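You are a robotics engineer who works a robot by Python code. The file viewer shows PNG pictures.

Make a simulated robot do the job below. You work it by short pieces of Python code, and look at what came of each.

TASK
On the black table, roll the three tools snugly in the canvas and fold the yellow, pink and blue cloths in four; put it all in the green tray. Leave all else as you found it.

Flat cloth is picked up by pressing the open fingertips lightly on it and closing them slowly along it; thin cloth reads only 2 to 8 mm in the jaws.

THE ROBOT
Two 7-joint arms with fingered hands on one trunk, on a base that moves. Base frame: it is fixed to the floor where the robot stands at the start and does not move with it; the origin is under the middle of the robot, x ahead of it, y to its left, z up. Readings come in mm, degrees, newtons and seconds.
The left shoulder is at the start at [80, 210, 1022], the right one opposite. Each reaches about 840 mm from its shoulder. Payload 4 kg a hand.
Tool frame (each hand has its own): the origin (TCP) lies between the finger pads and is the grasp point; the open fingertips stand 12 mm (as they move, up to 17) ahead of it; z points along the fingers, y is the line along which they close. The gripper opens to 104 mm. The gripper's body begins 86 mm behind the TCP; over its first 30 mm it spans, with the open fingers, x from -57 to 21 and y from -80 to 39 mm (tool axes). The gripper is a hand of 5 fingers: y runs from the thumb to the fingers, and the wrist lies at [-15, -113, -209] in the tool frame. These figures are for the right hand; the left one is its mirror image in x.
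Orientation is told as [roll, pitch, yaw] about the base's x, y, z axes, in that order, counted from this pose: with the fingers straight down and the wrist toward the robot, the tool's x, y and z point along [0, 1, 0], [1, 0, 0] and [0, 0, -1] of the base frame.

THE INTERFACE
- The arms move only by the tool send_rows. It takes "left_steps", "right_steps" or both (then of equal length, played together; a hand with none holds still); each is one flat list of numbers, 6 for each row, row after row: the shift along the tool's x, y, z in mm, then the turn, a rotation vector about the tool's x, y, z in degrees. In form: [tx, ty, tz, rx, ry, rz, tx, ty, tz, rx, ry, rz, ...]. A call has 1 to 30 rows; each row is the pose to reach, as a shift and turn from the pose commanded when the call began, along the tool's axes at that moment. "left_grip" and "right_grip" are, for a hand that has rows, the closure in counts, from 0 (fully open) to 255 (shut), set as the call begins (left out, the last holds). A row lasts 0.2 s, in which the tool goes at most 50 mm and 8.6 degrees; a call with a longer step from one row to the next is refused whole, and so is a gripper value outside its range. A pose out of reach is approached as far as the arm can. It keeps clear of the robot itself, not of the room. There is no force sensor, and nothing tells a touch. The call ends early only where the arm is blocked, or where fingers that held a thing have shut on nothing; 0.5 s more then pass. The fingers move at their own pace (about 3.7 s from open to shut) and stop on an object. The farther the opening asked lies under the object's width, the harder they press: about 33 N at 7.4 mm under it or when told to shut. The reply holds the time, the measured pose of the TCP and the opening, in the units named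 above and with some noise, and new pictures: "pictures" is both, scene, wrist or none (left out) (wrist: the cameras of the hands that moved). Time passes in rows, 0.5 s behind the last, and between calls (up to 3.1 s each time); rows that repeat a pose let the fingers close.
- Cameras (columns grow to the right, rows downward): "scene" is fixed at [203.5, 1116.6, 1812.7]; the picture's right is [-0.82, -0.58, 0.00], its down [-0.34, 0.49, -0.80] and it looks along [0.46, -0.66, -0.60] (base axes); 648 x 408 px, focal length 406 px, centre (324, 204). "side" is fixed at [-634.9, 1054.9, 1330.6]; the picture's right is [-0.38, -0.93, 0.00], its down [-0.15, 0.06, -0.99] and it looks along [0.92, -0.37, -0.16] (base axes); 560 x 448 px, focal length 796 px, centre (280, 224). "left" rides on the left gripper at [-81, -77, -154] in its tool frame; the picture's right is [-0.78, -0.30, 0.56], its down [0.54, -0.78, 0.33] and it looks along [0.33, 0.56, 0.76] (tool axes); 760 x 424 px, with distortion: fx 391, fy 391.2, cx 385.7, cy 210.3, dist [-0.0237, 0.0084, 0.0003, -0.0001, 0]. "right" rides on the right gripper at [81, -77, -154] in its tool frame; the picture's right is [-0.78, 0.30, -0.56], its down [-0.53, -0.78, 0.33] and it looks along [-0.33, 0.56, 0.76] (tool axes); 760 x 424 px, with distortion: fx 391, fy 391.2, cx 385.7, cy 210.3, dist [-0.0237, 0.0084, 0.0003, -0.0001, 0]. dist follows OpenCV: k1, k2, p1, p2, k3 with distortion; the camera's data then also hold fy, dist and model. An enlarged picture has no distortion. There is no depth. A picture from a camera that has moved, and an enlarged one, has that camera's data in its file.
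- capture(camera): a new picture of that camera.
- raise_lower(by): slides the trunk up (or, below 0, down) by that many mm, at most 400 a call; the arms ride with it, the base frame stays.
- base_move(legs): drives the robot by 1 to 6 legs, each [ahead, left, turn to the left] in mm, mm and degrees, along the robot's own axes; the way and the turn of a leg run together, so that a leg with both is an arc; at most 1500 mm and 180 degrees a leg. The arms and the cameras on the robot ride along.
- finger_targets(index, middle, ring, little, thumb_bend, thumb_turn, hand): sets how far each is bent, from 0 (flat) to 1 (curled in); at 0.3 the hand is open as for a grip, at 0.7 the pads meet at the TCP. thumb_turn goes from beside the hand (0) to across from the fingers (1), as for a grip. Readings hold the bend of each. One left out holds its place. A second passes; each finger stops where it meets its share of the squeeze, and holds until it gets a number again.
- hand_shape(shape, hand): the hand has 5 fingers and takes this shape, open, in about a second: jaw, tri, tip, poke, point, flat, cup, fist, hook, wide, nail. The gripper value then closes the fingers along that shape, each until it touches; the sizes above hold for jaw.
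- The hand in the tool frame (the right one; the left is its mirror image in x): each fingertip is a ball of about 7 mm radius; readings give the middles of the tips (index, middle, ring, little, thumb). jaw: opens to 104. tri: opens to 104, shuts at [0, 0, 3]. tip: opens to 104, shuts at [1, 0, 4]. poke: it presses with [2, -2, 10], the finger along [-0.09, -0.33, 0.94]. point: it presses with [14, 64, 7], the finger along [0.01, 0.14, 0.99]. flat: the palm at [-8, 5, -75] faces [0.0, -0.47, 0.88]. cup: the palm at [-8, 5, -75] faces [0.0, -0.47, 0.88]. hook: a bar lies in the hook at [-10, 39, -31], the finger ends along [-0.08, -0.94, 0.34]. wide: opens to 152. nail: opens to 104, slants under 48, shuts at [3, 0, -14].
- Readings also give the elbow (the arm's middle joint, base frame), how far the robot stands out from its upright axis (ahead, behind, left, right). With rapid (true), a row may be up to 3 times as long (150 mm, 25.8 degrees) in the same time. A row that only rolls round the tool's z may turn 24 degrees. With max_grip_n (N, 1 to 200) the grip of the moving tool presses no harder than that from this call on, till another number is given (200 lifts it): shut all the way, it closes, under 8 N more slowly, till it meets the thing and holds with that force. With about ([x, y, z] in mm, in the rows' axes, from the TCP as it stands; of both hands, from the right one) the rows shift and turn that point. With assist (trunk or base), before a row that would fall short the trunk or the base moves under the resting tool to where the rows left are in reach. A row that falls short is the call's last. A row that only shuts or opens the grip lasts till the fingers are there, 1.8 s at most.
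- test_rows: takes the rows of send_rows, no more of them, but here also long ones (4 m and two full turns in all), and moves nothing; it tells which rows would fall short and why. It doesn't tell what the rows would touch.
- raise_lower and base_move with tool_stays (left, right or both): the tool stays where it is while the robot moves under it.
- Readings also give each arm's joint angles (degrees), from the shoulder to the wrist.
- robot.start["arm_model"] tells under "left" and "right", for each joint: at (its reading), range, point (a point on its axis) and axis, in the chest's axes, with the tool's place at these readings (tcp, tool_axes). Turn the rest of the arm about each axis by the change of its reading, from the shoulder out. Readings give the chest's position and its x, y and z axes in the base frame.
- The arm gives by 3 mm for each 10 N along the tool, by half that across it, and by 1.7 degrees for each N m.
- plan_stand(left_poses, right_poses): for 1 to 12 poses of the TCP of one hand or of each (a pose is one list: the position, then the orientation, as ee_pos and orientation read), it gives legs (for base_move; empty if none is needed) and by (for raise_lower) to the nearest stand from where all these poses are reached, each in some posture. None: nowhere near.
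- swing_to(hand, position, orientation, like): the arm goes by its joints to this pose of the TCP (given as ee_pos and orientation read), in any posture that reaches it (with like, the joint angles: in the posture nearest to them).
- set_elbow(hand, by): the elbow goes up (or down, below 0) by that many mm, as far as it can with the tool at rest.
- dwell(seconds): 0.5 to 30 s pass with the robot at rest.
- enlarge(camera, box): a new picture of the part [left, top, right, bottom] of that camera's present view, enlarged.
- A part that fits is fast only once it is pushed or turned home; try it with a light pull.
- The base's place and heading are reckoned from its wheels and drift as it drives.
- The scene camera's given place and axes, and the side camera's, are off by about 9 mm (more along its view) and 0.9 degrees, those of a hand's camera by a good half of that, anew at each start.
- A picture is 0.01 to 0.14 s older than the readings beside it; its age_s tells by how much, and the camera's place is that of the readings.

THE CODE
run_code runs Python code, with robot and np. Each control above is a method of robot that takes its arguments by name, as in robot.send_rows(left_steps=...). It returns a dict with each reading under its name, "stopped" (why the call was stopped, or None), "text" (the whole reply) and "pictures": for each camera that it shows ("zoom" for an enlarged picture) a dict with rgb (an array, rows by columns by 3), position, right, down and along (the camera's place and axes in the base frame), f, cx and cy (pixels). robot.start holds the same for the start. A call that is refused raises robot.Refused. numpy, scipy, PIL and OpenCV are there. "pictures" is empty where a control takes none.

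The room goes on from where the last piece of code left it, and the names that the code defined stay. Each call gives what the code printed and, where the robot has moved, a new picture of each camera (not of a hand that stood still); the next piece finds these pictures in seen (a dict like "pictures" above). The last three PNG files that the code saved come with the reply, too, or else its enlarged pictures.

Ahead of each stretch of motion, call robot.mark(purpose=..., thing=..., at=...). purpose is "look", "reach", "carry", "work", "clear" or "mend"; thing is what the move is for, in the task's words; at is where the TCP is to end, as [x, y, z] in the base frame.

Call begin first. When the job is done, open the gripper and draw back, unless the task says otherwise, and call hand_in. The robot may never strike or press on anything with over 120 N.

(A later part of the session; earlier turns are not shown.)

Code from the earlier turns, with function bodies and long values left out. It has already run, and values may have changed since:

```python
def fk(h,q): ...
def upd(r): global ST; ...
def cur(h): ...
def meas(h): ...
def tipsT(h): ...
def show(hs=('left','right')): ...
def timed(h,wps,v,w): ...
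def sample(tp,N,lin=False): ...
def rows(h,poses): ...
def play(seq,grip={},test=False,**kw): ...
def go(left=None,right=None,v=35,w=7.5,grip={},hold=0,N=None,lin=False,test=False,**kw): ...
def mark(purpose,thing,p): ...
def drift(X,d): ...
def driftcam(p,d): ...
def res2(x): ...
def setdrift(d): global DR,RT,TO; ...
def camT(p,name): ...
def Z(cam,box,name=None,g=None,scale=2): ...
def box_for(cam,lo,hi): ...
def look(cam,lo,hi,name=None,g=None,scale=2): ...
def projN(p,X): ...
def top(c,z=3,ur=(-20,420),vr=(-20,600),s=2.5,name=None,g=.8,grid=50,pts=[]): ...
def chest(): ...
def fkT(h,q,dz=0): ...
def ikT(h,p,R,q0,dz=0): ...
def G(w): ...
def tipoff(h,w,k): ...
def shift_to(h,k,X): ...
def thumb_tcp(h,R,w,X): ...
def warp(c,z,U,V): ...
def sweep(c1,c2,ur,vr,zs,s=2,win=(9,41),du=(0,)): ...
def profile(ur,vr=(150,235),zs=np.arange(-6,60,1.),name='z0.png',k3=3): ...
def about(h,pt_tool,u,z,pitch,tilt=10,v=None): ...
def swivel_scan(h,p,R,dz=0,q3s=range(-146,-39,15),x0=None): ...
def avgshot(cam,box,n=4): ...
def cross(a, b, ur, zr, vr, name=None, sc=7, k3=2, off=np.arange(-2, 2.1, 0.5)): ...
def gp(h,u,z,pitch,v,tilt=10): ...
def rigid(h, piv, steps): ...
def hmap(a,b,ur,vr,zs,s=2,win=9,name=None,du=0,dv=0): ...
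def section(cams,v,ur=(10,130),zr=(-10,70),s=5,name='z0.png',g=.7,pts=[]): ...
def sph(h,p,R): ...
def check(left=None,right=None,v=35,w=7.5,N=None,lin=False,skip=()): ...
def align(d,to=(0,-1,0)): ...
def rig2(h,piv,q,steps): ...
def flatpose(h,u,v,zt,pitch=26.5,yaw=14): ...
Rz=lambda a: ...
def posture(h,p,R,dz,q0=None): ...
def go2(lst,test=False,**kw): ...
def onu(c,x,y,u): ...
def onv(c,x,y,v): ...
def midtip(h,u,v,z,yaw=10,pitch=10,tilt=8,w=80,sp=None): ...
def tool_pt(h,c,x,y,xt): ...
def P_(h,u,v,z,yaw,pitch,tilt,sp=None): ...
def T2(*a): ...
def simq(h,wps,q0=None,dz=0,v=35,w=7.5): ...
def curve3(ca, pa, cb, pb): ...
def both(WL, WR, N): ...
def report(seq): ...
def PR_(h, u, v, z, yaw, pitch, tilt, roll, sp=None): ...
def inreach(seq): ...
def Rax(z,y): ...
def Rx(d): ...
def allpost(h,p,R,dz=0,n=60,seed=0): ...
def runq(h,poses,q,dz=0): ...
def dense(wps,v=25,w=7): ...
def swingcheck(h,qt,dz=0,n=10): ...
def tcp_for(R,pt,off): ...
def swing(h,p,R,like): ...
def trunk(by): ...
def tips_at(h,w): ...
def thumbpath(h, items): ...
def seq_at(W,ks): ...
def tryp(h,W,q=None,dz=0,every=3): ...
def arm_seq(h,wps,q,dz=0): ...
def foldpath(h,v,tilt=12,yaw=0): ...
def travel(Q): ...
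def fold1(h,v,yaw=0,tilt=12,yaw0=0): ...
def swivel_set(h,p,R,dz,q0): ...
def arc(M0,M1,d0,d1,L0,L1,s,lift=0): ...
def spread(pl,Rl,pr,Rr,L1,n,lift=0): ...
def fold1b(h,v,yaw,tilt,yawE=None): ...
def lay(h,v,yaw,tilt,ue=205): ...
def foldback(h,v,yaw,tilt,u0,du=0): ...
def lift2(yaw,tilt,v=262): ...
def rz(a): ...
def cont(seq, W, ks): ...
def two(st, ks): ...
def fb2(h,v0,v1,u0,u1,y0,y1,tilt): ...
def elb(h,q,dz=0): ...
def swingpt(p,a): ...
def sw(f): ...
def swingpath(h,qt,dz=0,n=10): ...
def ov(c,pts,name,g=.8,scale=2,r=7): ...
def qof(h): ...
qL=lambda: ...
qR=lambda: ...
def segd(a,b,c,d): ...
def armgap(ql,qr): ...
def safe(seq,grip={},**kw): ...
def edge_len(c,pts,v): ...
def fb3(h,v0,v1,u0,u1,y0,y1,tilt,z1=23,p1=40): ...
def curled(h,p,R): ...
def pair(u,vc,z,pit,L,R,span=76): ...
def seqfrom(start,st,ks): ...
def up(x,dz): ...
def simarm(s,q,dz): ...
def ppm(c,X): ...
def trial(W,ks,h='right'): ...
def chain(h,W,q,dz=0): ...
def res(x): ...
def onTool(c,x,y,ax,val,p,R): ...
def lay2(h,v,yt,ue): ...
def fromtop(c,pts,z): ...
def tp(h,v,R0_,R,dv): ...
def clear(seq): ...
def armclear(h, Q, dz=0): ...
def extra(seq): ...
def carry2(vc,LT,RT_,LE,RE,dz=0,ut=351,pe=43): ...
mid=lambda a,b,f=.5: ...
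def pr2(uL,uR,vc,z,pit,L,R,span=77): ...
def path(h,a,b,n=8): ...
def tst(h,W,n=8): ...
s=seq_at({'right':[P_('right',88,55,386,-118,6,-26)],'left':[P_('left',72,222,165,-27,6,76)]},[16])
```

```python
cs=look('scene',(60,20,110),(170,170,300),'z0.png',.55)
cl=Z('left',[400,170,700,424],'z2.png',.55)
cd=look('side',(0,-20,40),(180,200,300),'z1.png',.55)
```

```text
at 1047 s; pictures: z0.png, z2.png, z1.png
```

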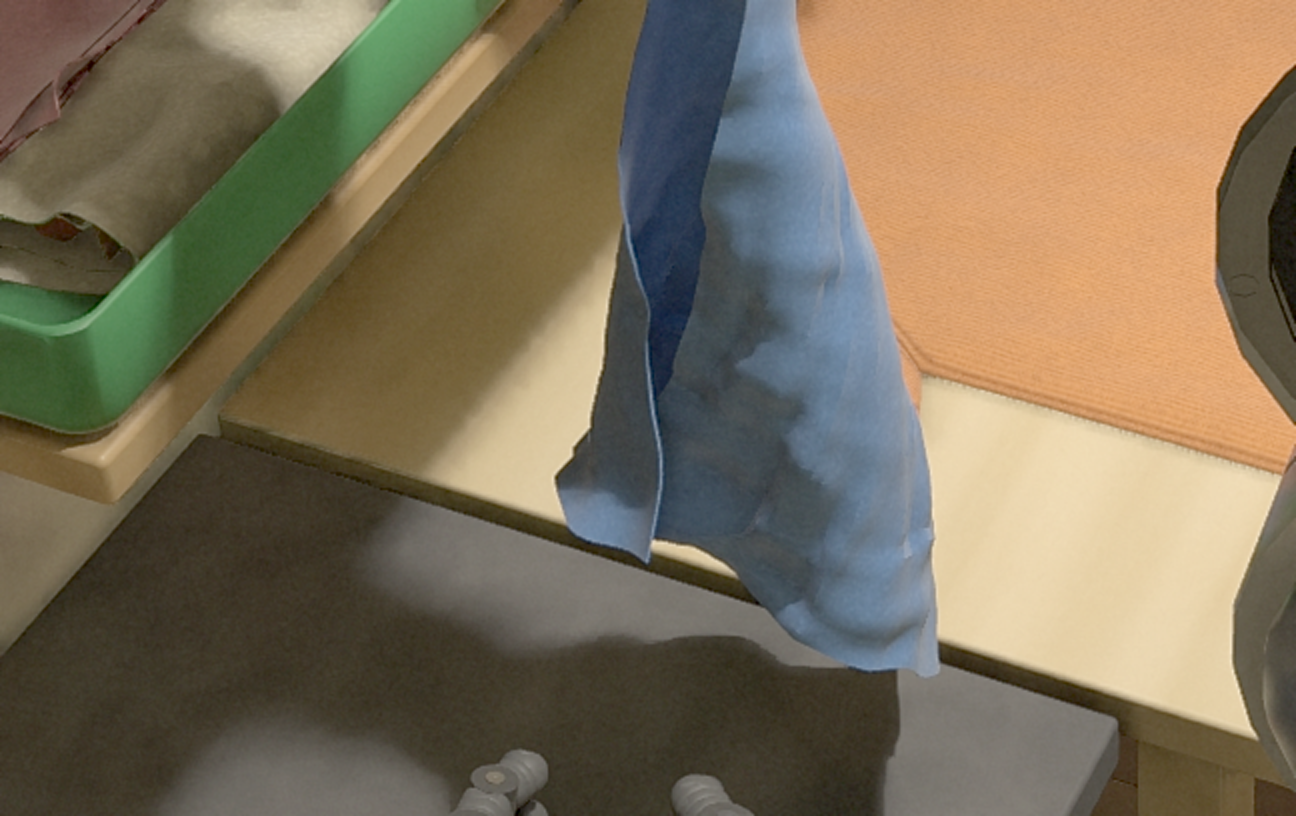

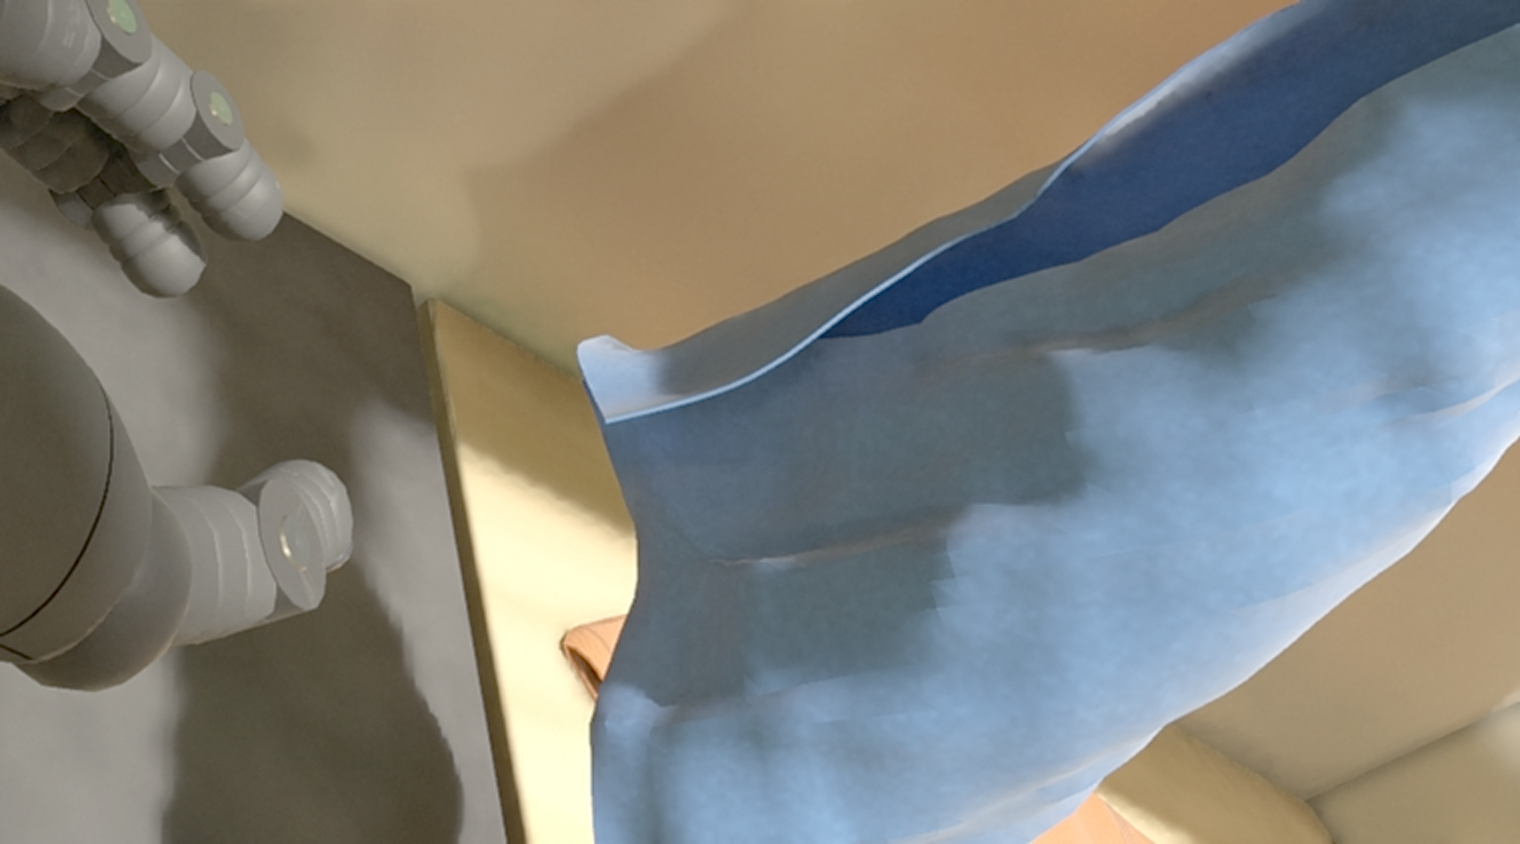

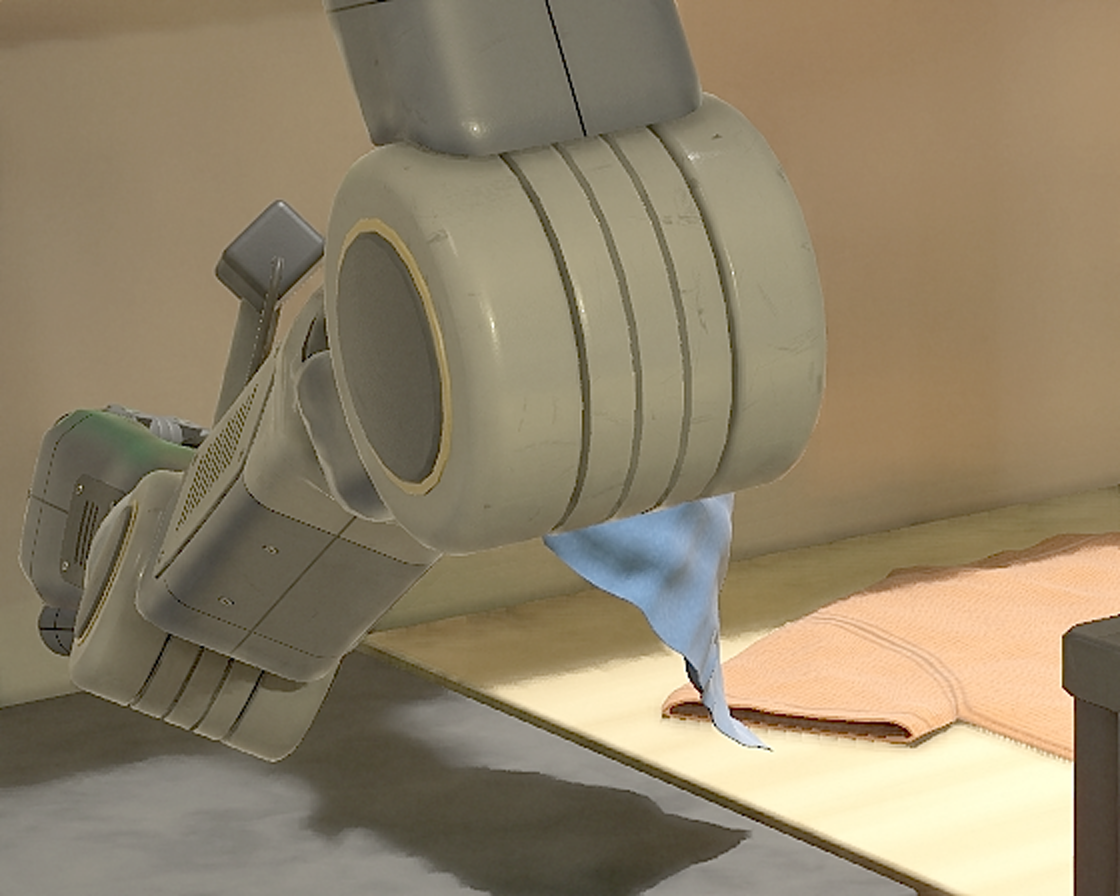

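```python
print('A',T2((cs,648,563),(cl,606,422)))
hem_s=[(648,563),(655,530),(660,490),(655,410),(648,315),(628,240),(620,150)]
hem_l=[(606,422),(680,404),(740,382),(830,325),(950,245),(1020,213),(1070,158),(1180,70),(1290,5)]
print(curve3(cs,hem_s,cl,hem_l))
print(curve3(cs,[(648,563),(610,548),(575,537),(557,480)],cl,[(606,422),(590,385),(578,348),(608,336),(640,350)]))
print('C wing bottom',curve3(cs,[(660,540),(700,548),(740,575),(800,640),(860,668)],cl,[(585,385),(620,470),(637,540),(635,600),(595,710),(595,840)]))
print(cl['position'].round(),tipsT('left').round())
A_=T2((cs,648,563),(cl,606,422))[0]
for c in (cs,cl): d=A_-c['position'];print((d/np.linalg.norm(d)).round(2))
# check calibration on own fingertips
ov(cs,[(p,(255,0,0)) for p in tipsT('left')[[0,1,4]]],'z0.png',.55);ov(cl,[(p,(255,0,0)) for p in tipsT('left')[[0,1,4]]],'z2.png',.55)
```

```text
A (array([109.1, 130.5, 166.7]), [1.2, 1.2])
[[106.7, 132.4, 170.5, 0.1], [106.3, 126.6, 180.2, 0.0], [106.1, 121.5, 193.7, 0.0], [108.0, 116.1, 223.5, 0.0], [108.0, 114.3, 262.6, 0.0], [119.7, 102.7, 280.0, 0.0], [131.4, 85.6, 298.8, 1.1]]
[[109.1, 130.5, 166.7, 1.2], [127.1, 122.4, 159.6, 0.0], [140.6, 121.8, 158.8, 0.0], [175.8, 77.9, 130.2, 0.0]]
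C wing bottom [[120.7, 102.6, 146.5, 0.0], [111.2, 93.8, 137.9, 0.0], [103.4, 82.9, 117.2, 0.0], [67.4, 108.2, 125.8, 0.1], [43.0, 119.2, 132.5, 3.2]]
[-71. 299. 277.] [[ 96. 226. 177.]
 [ 96. 231. 159.]
 [ 40. 272. 154.]
 [ 34. 278. 145.]
 [ 50. 207. 163.]]
[ 0.4 -0.6 -0.7]
[ 0.7 -0.6 -0.4]
at 1047 s; pictures: z0.png, z2.png
```

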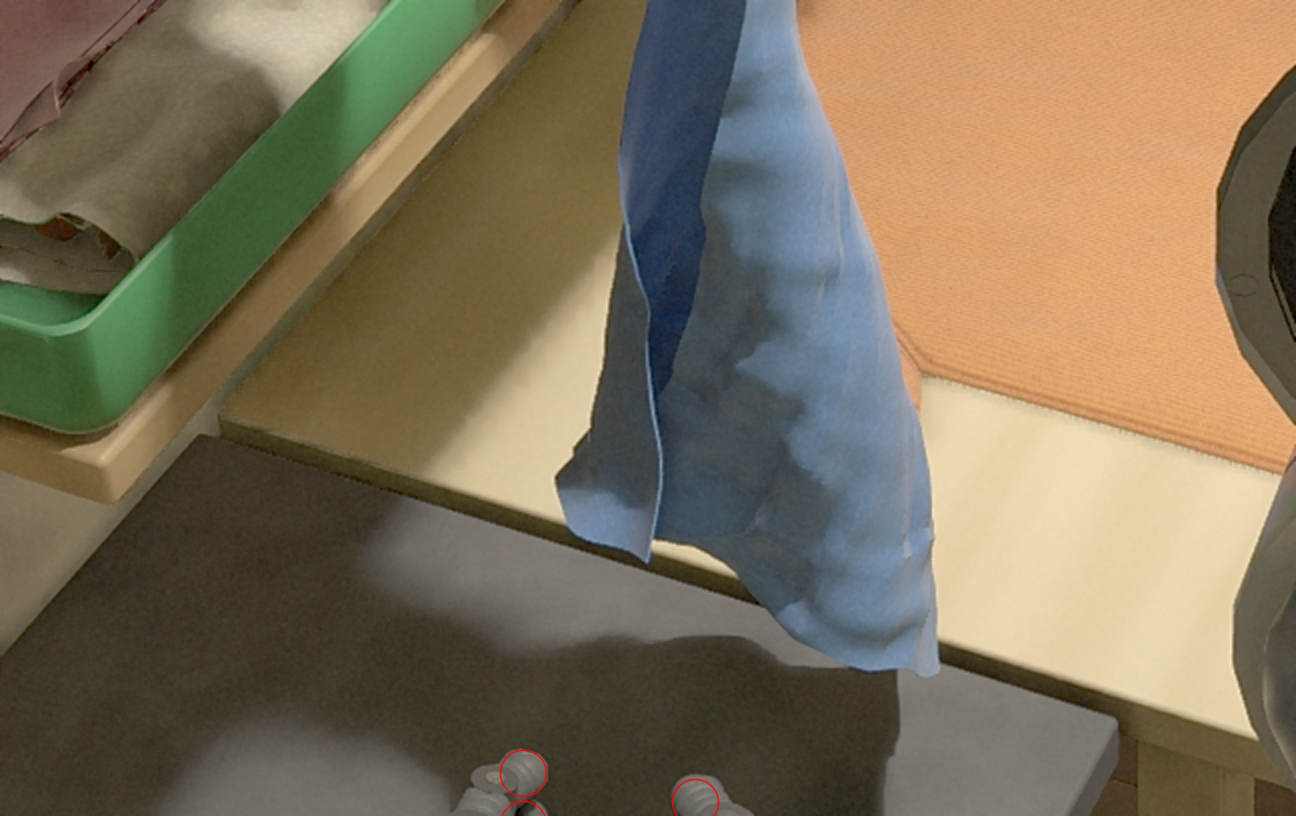

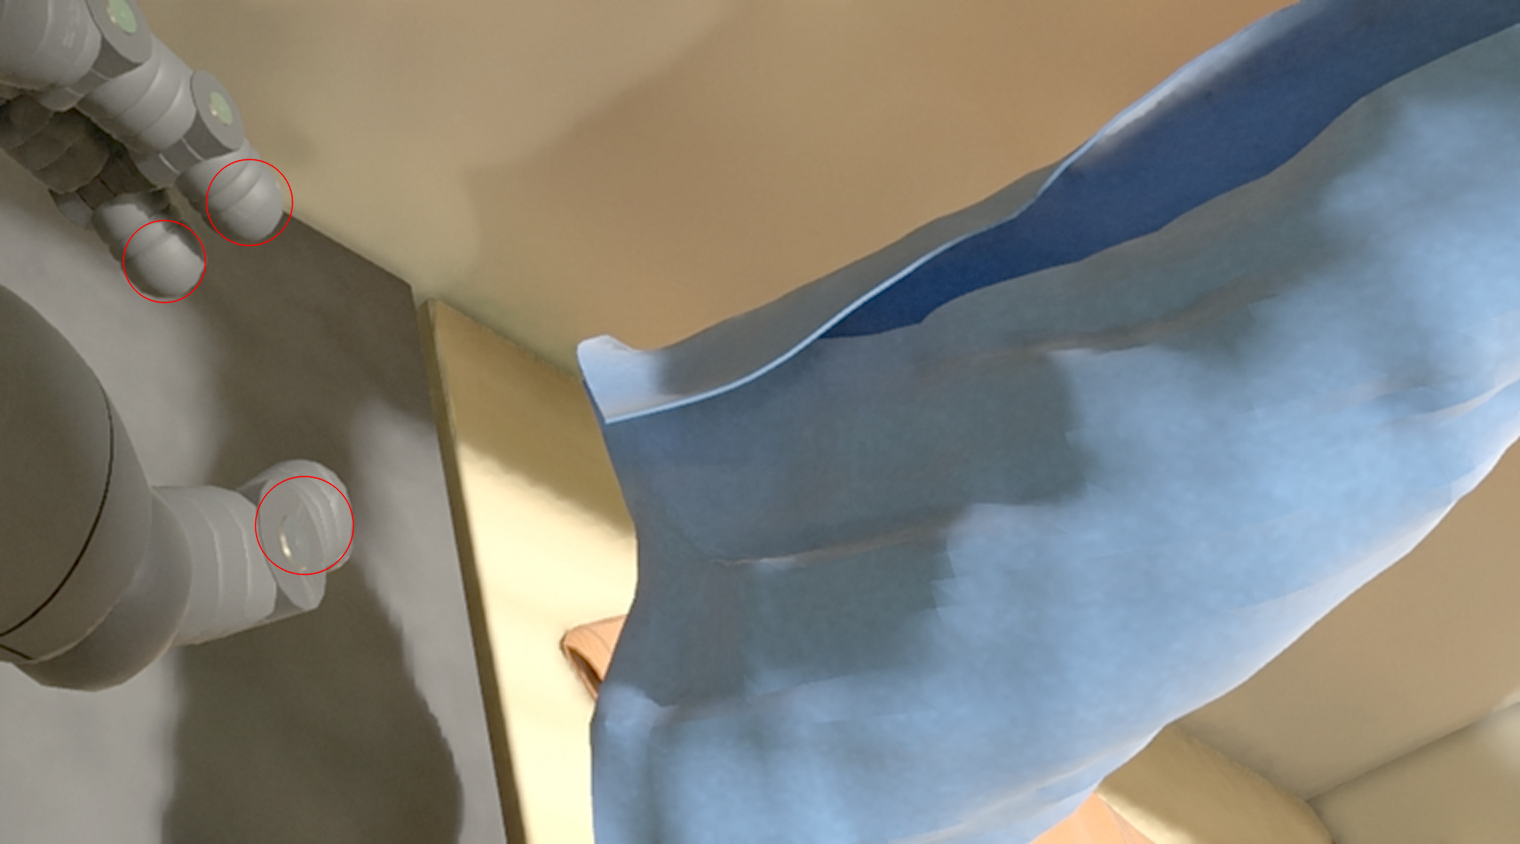

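```python
W=[P_('left',80,160,181,-35,11,77)]
s=trial(W,[7],'left')
print(tst('left',W+[P_('left',124,117,177,-37,12,77)]))
mark('reach','blue cloth (second corner)',(124,117,177))
safe(s,{'left':G(32)})
show(['left'])
cs=look('scene',(60,20,110),(170,170,300),'z0.png',.55)
cl=Z('left',[300,120,640,400],'z2.png',.55)
```

```text
(4, np.float64(0.0), 99, 5) [[39.0, -26.0, -47.0, 74.0, 159.0, -30.0, -108.0]]
rows 7 span 230 270 {'rtray': (33, 6, 11)}
max step 9.0
("left hand would fall short: row 13, 14 (row 13: the arm would meet the robot's body; short by 11.0 mm and 0.0 degrees; another posture of the arm reaches the last pose; with assist the robot looks for a place from which the rows are in reach)", [65.0, -27.0, -69.0, 62.0, 160.0, -31.0, -116.0], [-342.0, 289.0, 338.0])
left t 1049.2 pos [ 80.2 159.1 181.5] err [ 0.2 -0.9  0.5] rot err [-0.2  0.2  0.2] open 34.8 elbow [-389.  326.  342.] q [  40.  -27.  -47.   74.  157.  -30. -107.]
at 1049 s; pictures: scene, left, side, z0.png, z2.png
```

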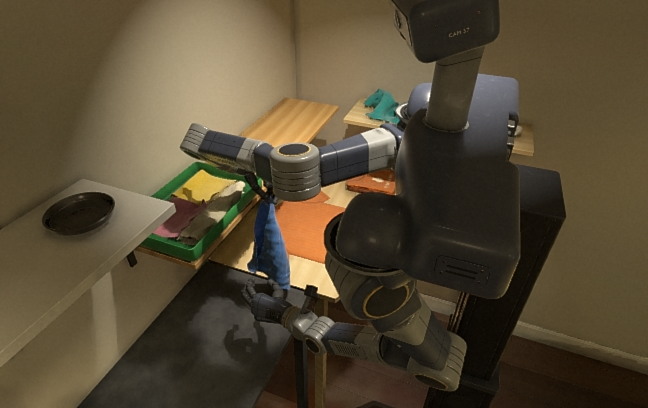

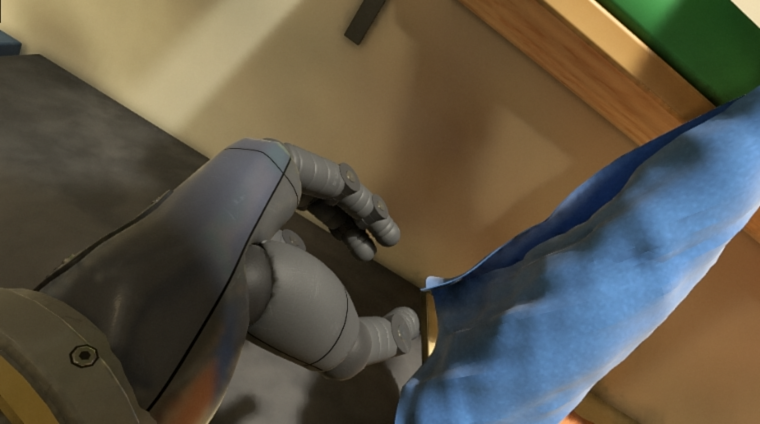

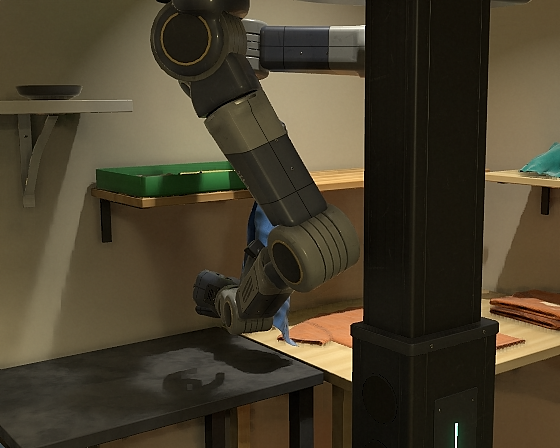

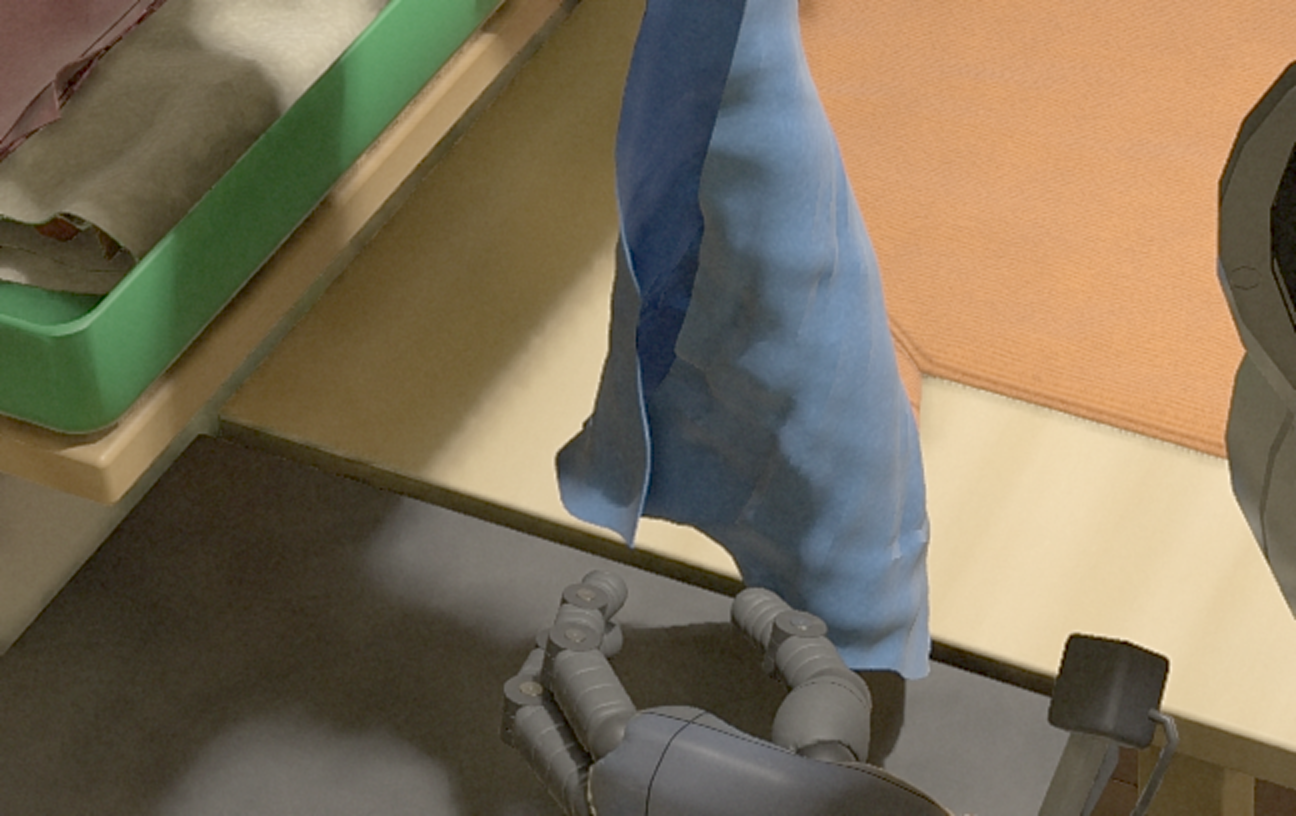

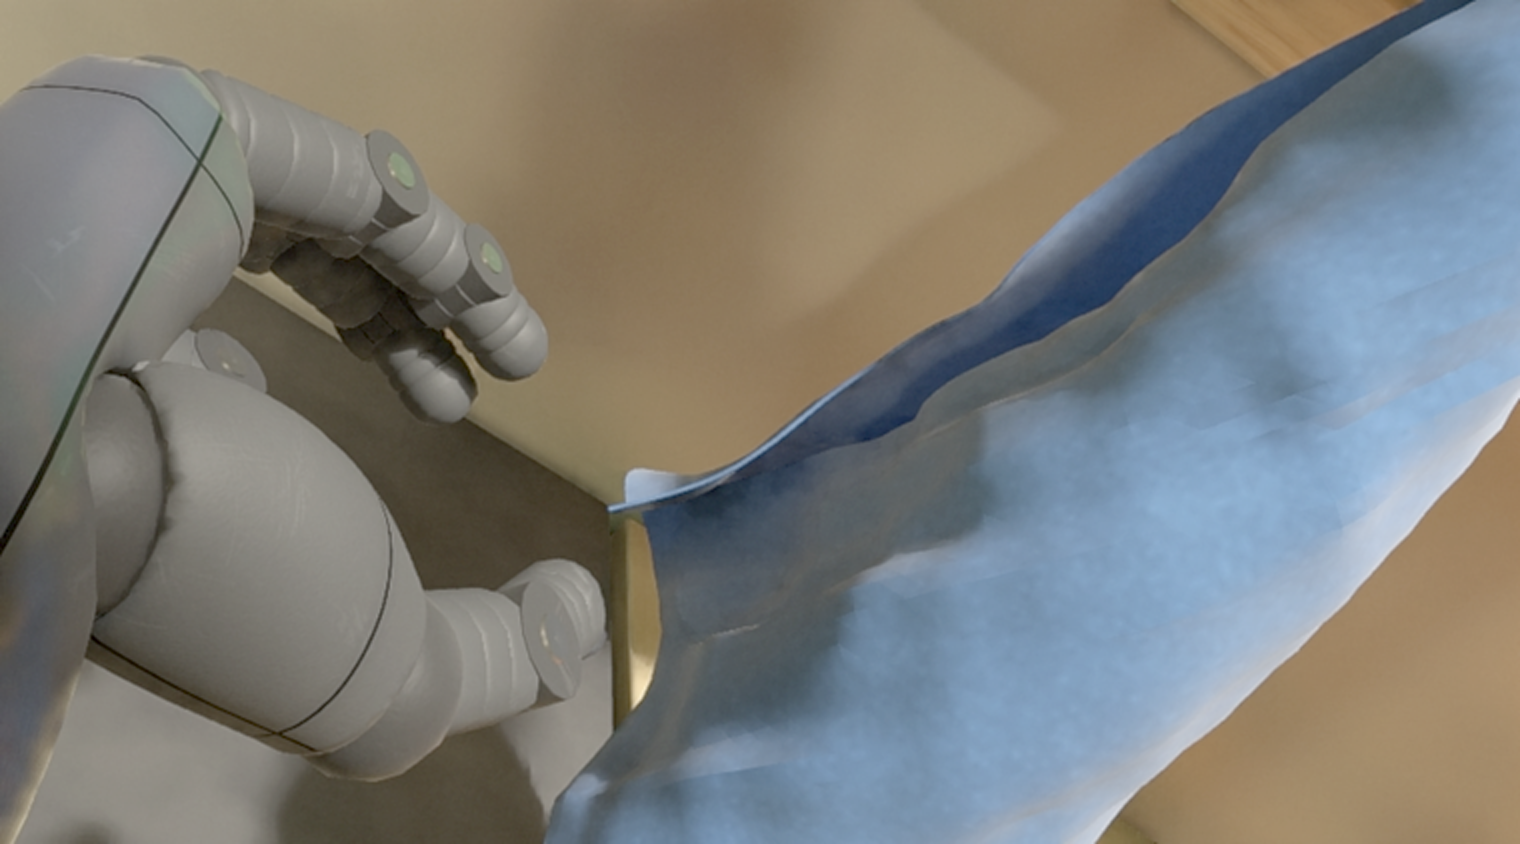

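```python
print('A',T2((cs,632,548),(cl,609,510)))
hem_s=[(632,548),(640,510),(648,470),(645,400),(638,330),(638,290),(622,235)]
hem_l=[(609,510),(660,500),(720,475),(790,425),(860,373),(930,325),(985,300),(1060,215),(1170,137)]
print(curve3(cs,hem_s,cl,hem_l))
print(curve3(cs,[(632,548),(605,528),(572,514),(556,465)],cl,[(609,510),(624,502),(625,480),(632,468),(660,470)]))
print('C wing bottom',curve3(cs,[(645,518),(690,526),(725,548),(745,585)],cl,[(642,512),(652,560),(660,630),(650,690),(612,735),(560,795)]))
for c in [(124,117,177,-33,12,77),(128,112,177,-30,12,77),(130,108,175,-28,12,77),(128,112,177,-33,12,68)]:
    print(c,tst('left',[P_('left',*c)]))
```

```text
A (array([117.3, 124.6, 165.3]), [0.3, 0.3])
[[117.3, 124.5, 165.5, 0.1], [117.7, 116.8, 175.3, 0.1], [115.9, 112.2, 190.0, 0.1], [117.8, 106.3, 215.4, 0.0], [123.0, 98.0, 236.6, 0.1], [123.3, 95.0, 251.3, 0.1], [128.8, 91.7, 270.1, 0.1]]
[[117.2, 124.7, 165.7, 0.0], [128.3, 122.1, 168.0, 0.0], [145.2, 115.3, 161.4, 0.0], [162.0, 99.6, 158.3, 3.5]]
C wing bottom [[136.5, 86.6, 134.6, 0.5], [110.1, 101.5, 153.9, 1.7], [88.2, 115.3, 167.7, 0.2], [87.7, 105.8, 141.5, 0.0]]
(124, 117, 177, -33, 12, 77) ('every row is in reach', [63.0, -23.0, -71.0, 63.0, 158.0, -29.0, -111.0], [-338.0, 310.0, 330.0])
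(128, 112, 177, -30, 12, 77) ('every row is in reach', [64.0, -20.0, -75.0, 63.0, 158.0, -28.0, -108.0], [-329.0, 324.0, 323.0])
(130, 108, 175, -28, 12, 77) ('every row is in reach', [66.0, -18.0, -79.0, 62.0, 158.0, -27.0, -106.0], [-322.0, 332.0, 318.0])
(128, 112, 177, -33, 12, 68) ('every row is in reach', [64.0, -29.0, -69.0, 69.0, 154.0, -19.0, -117.0], [-348.0, 282.0, 344.0])
at 1049 s; pictures: scene, side
```

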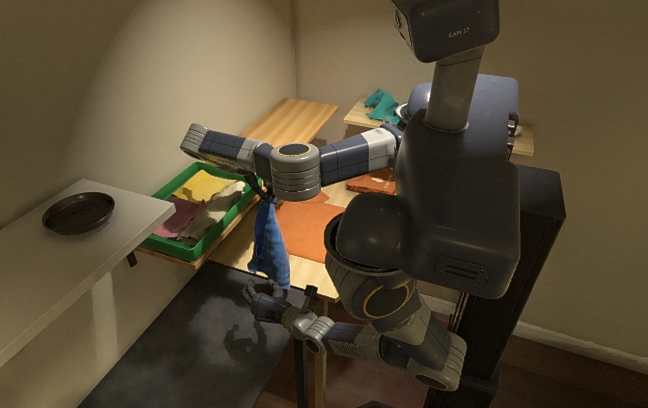

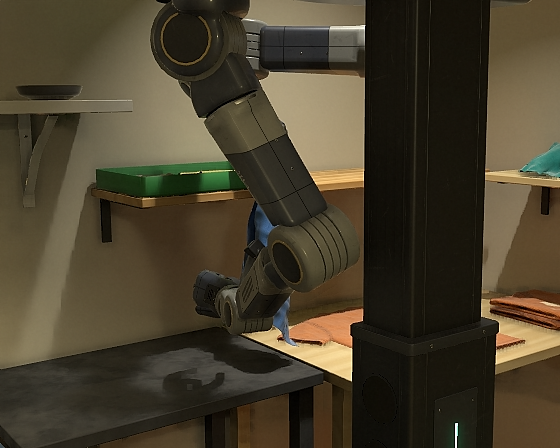

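```python
W=[P_('left',108,130,181,-33,13,77),P_('left',133,110,180,-31,14,77)]
s=trial(W,[4,8],'left')
safe(s,{'left':G(26)})
show(['left'])
cs=look('scene',(80,50,130),(170,160,260),'z0.png',.55)
cl=Z('left',[300,150,560,380],'z2.png',.55)
```

```text
(5, np.float64(0.0), 102, 3) [[53.0, -23.0, -62.0, 67.0, 158.0, -30.0, -110.0], [68.0, -21.0, -77.0, 61.0, 157.0, -30.0, -110.0]]
rows 8 span 217 227 {'rtray': (33, 7, 11)}
max step 11.0
left t 1051.4 pos [133.7 109.4 179.8] err [ 0.7 -0.6 -0.2] rot err [-0.4  0.2 -0.3] open 25.6 elbow [-329.  291.  335.] q [  70.  -26.  -72.   62.  143.  -32. -102.]
at 1052 s; pictures: scene, left, side, z0.png, z2.png
```

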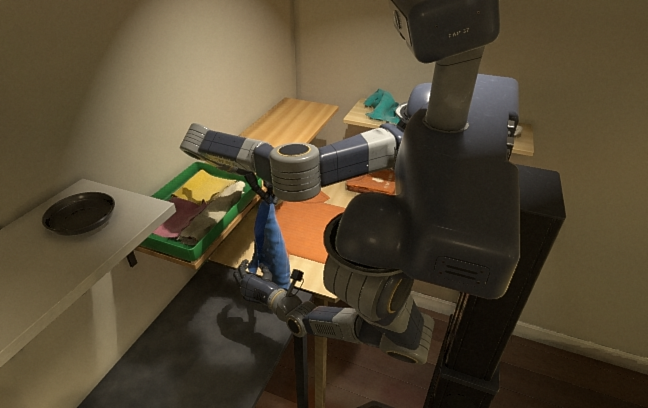

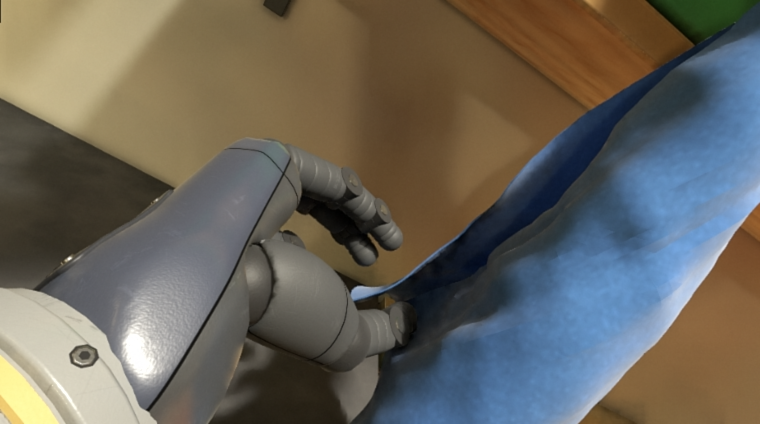

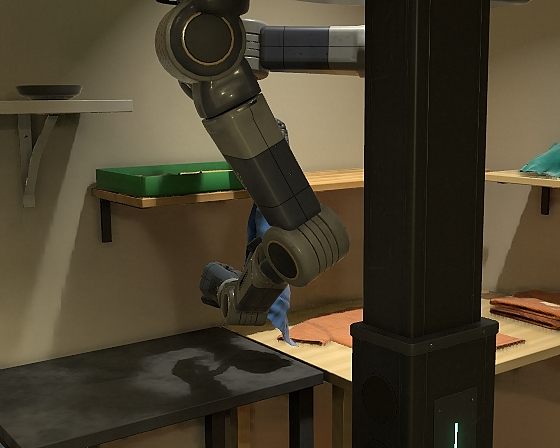

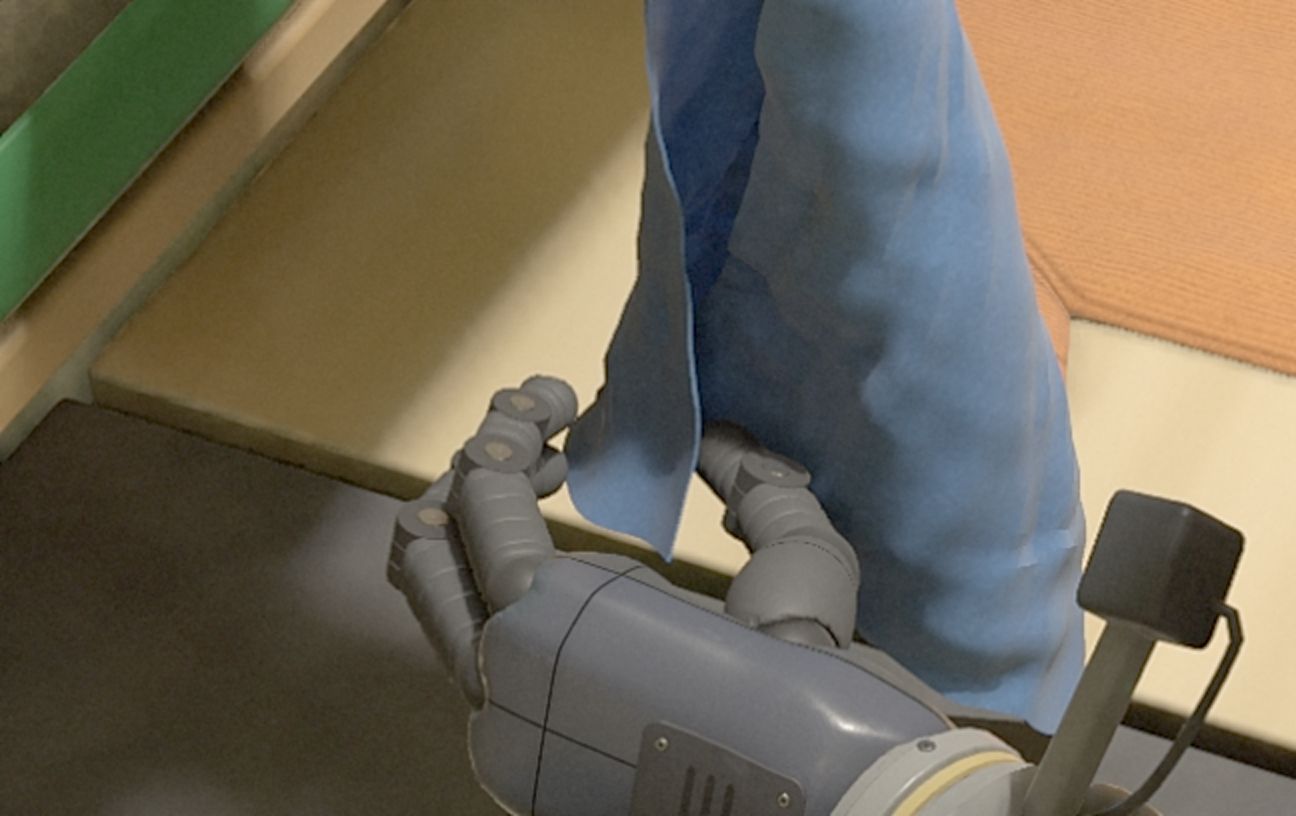

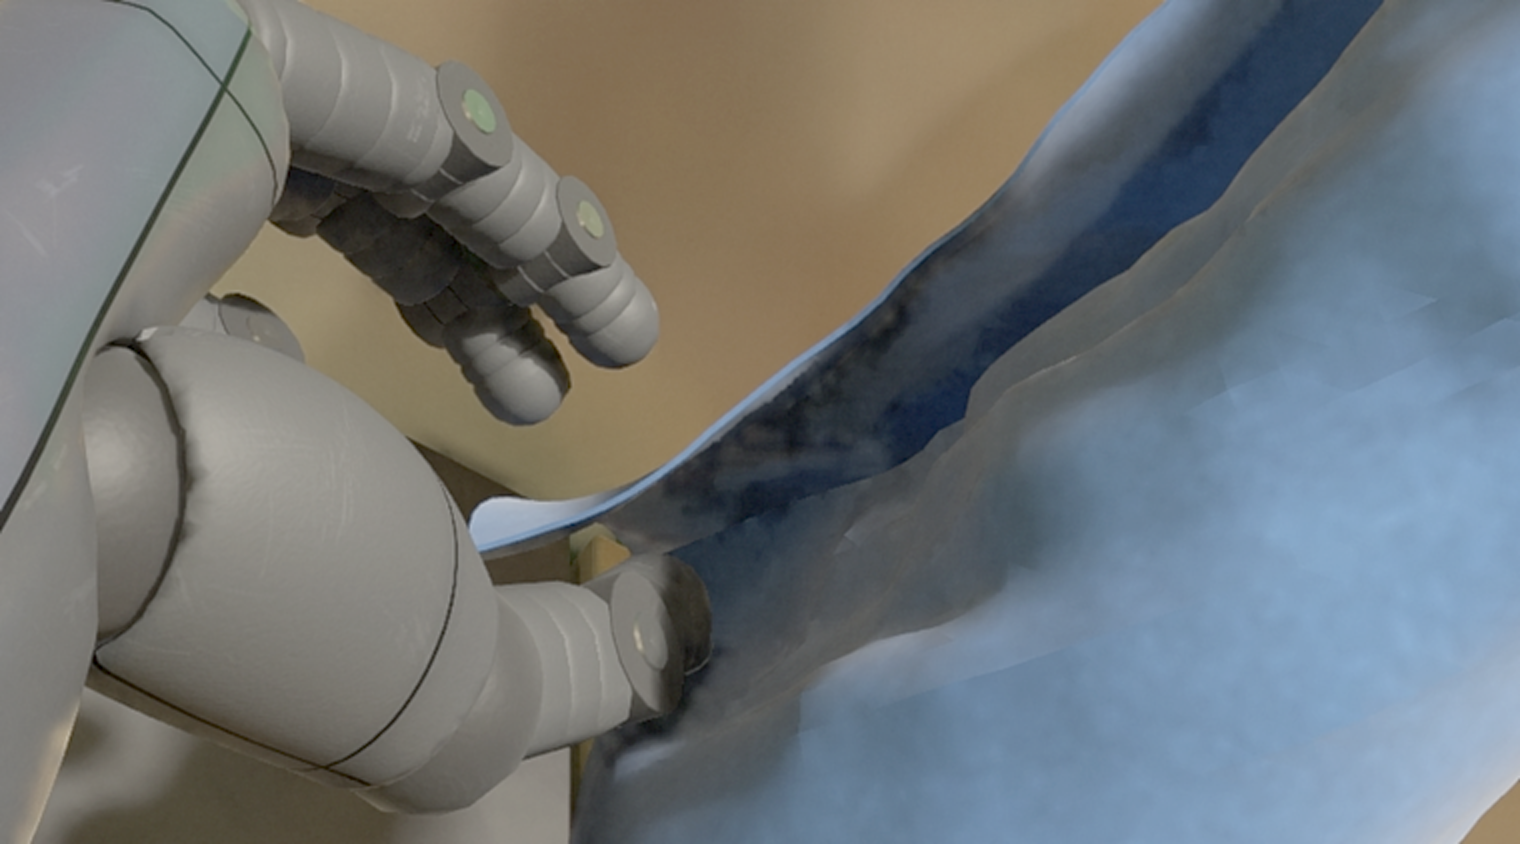

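```python
hem_l=[(440,560),(480,552),(540,532),(600,508),(660,472),(740,408),(830,338),(920,258),(1010,180)]
H=curve3(cs,[(669,562),(680,520),(695,465),(697,400),(690,300)],cl,hem_l);print(H)
Bt=curve3(cs,[(640,542),(590,520),(568,480)],cl,[(440,560),(465,535),(472,510),(490,497),(530,500)]);print(Bt)
p,R=meas('left')[:2]
for X in H+Bt: print((R.T@(np.array(X[:3])-p)).round(1))
ov(cs,[(p+R@[0,0,3],(255,0,0))],'z0.png',.55);ov(cl,[(p+R@[0,0,3],(255,0,0))],'z2.png',.55)
```

```text
[[115.1, 126.3, 168.4, 1.3], [114.5, 121.0, 175.4, 0.1], [113.2, 114.1, 187.6, 0.0], [114.5, 108.3, 202.5, 0.1], [118.2, 100.9, 226.3, 0.1]]
[[125.7, 121.7, 164.4, 0.0], [142.0, 117.1, 160.9, 0.0], [154.4, 106.3, 158.6, 0.5]]
[ 14.5  -9.8 -21.3]
[  6.1 -11.3 -18.9]
[ -7.7 -12.9 -16.6]
[-23.5 -11.2 -14.4]
[-48.   -6.2 -11.5]
[ 17.7  -4.1 -11. ]
[21.   6.4  2.4]
[20.9 10.8 18.4]
at 1052 s; pictures: z0.png, z2.png
```

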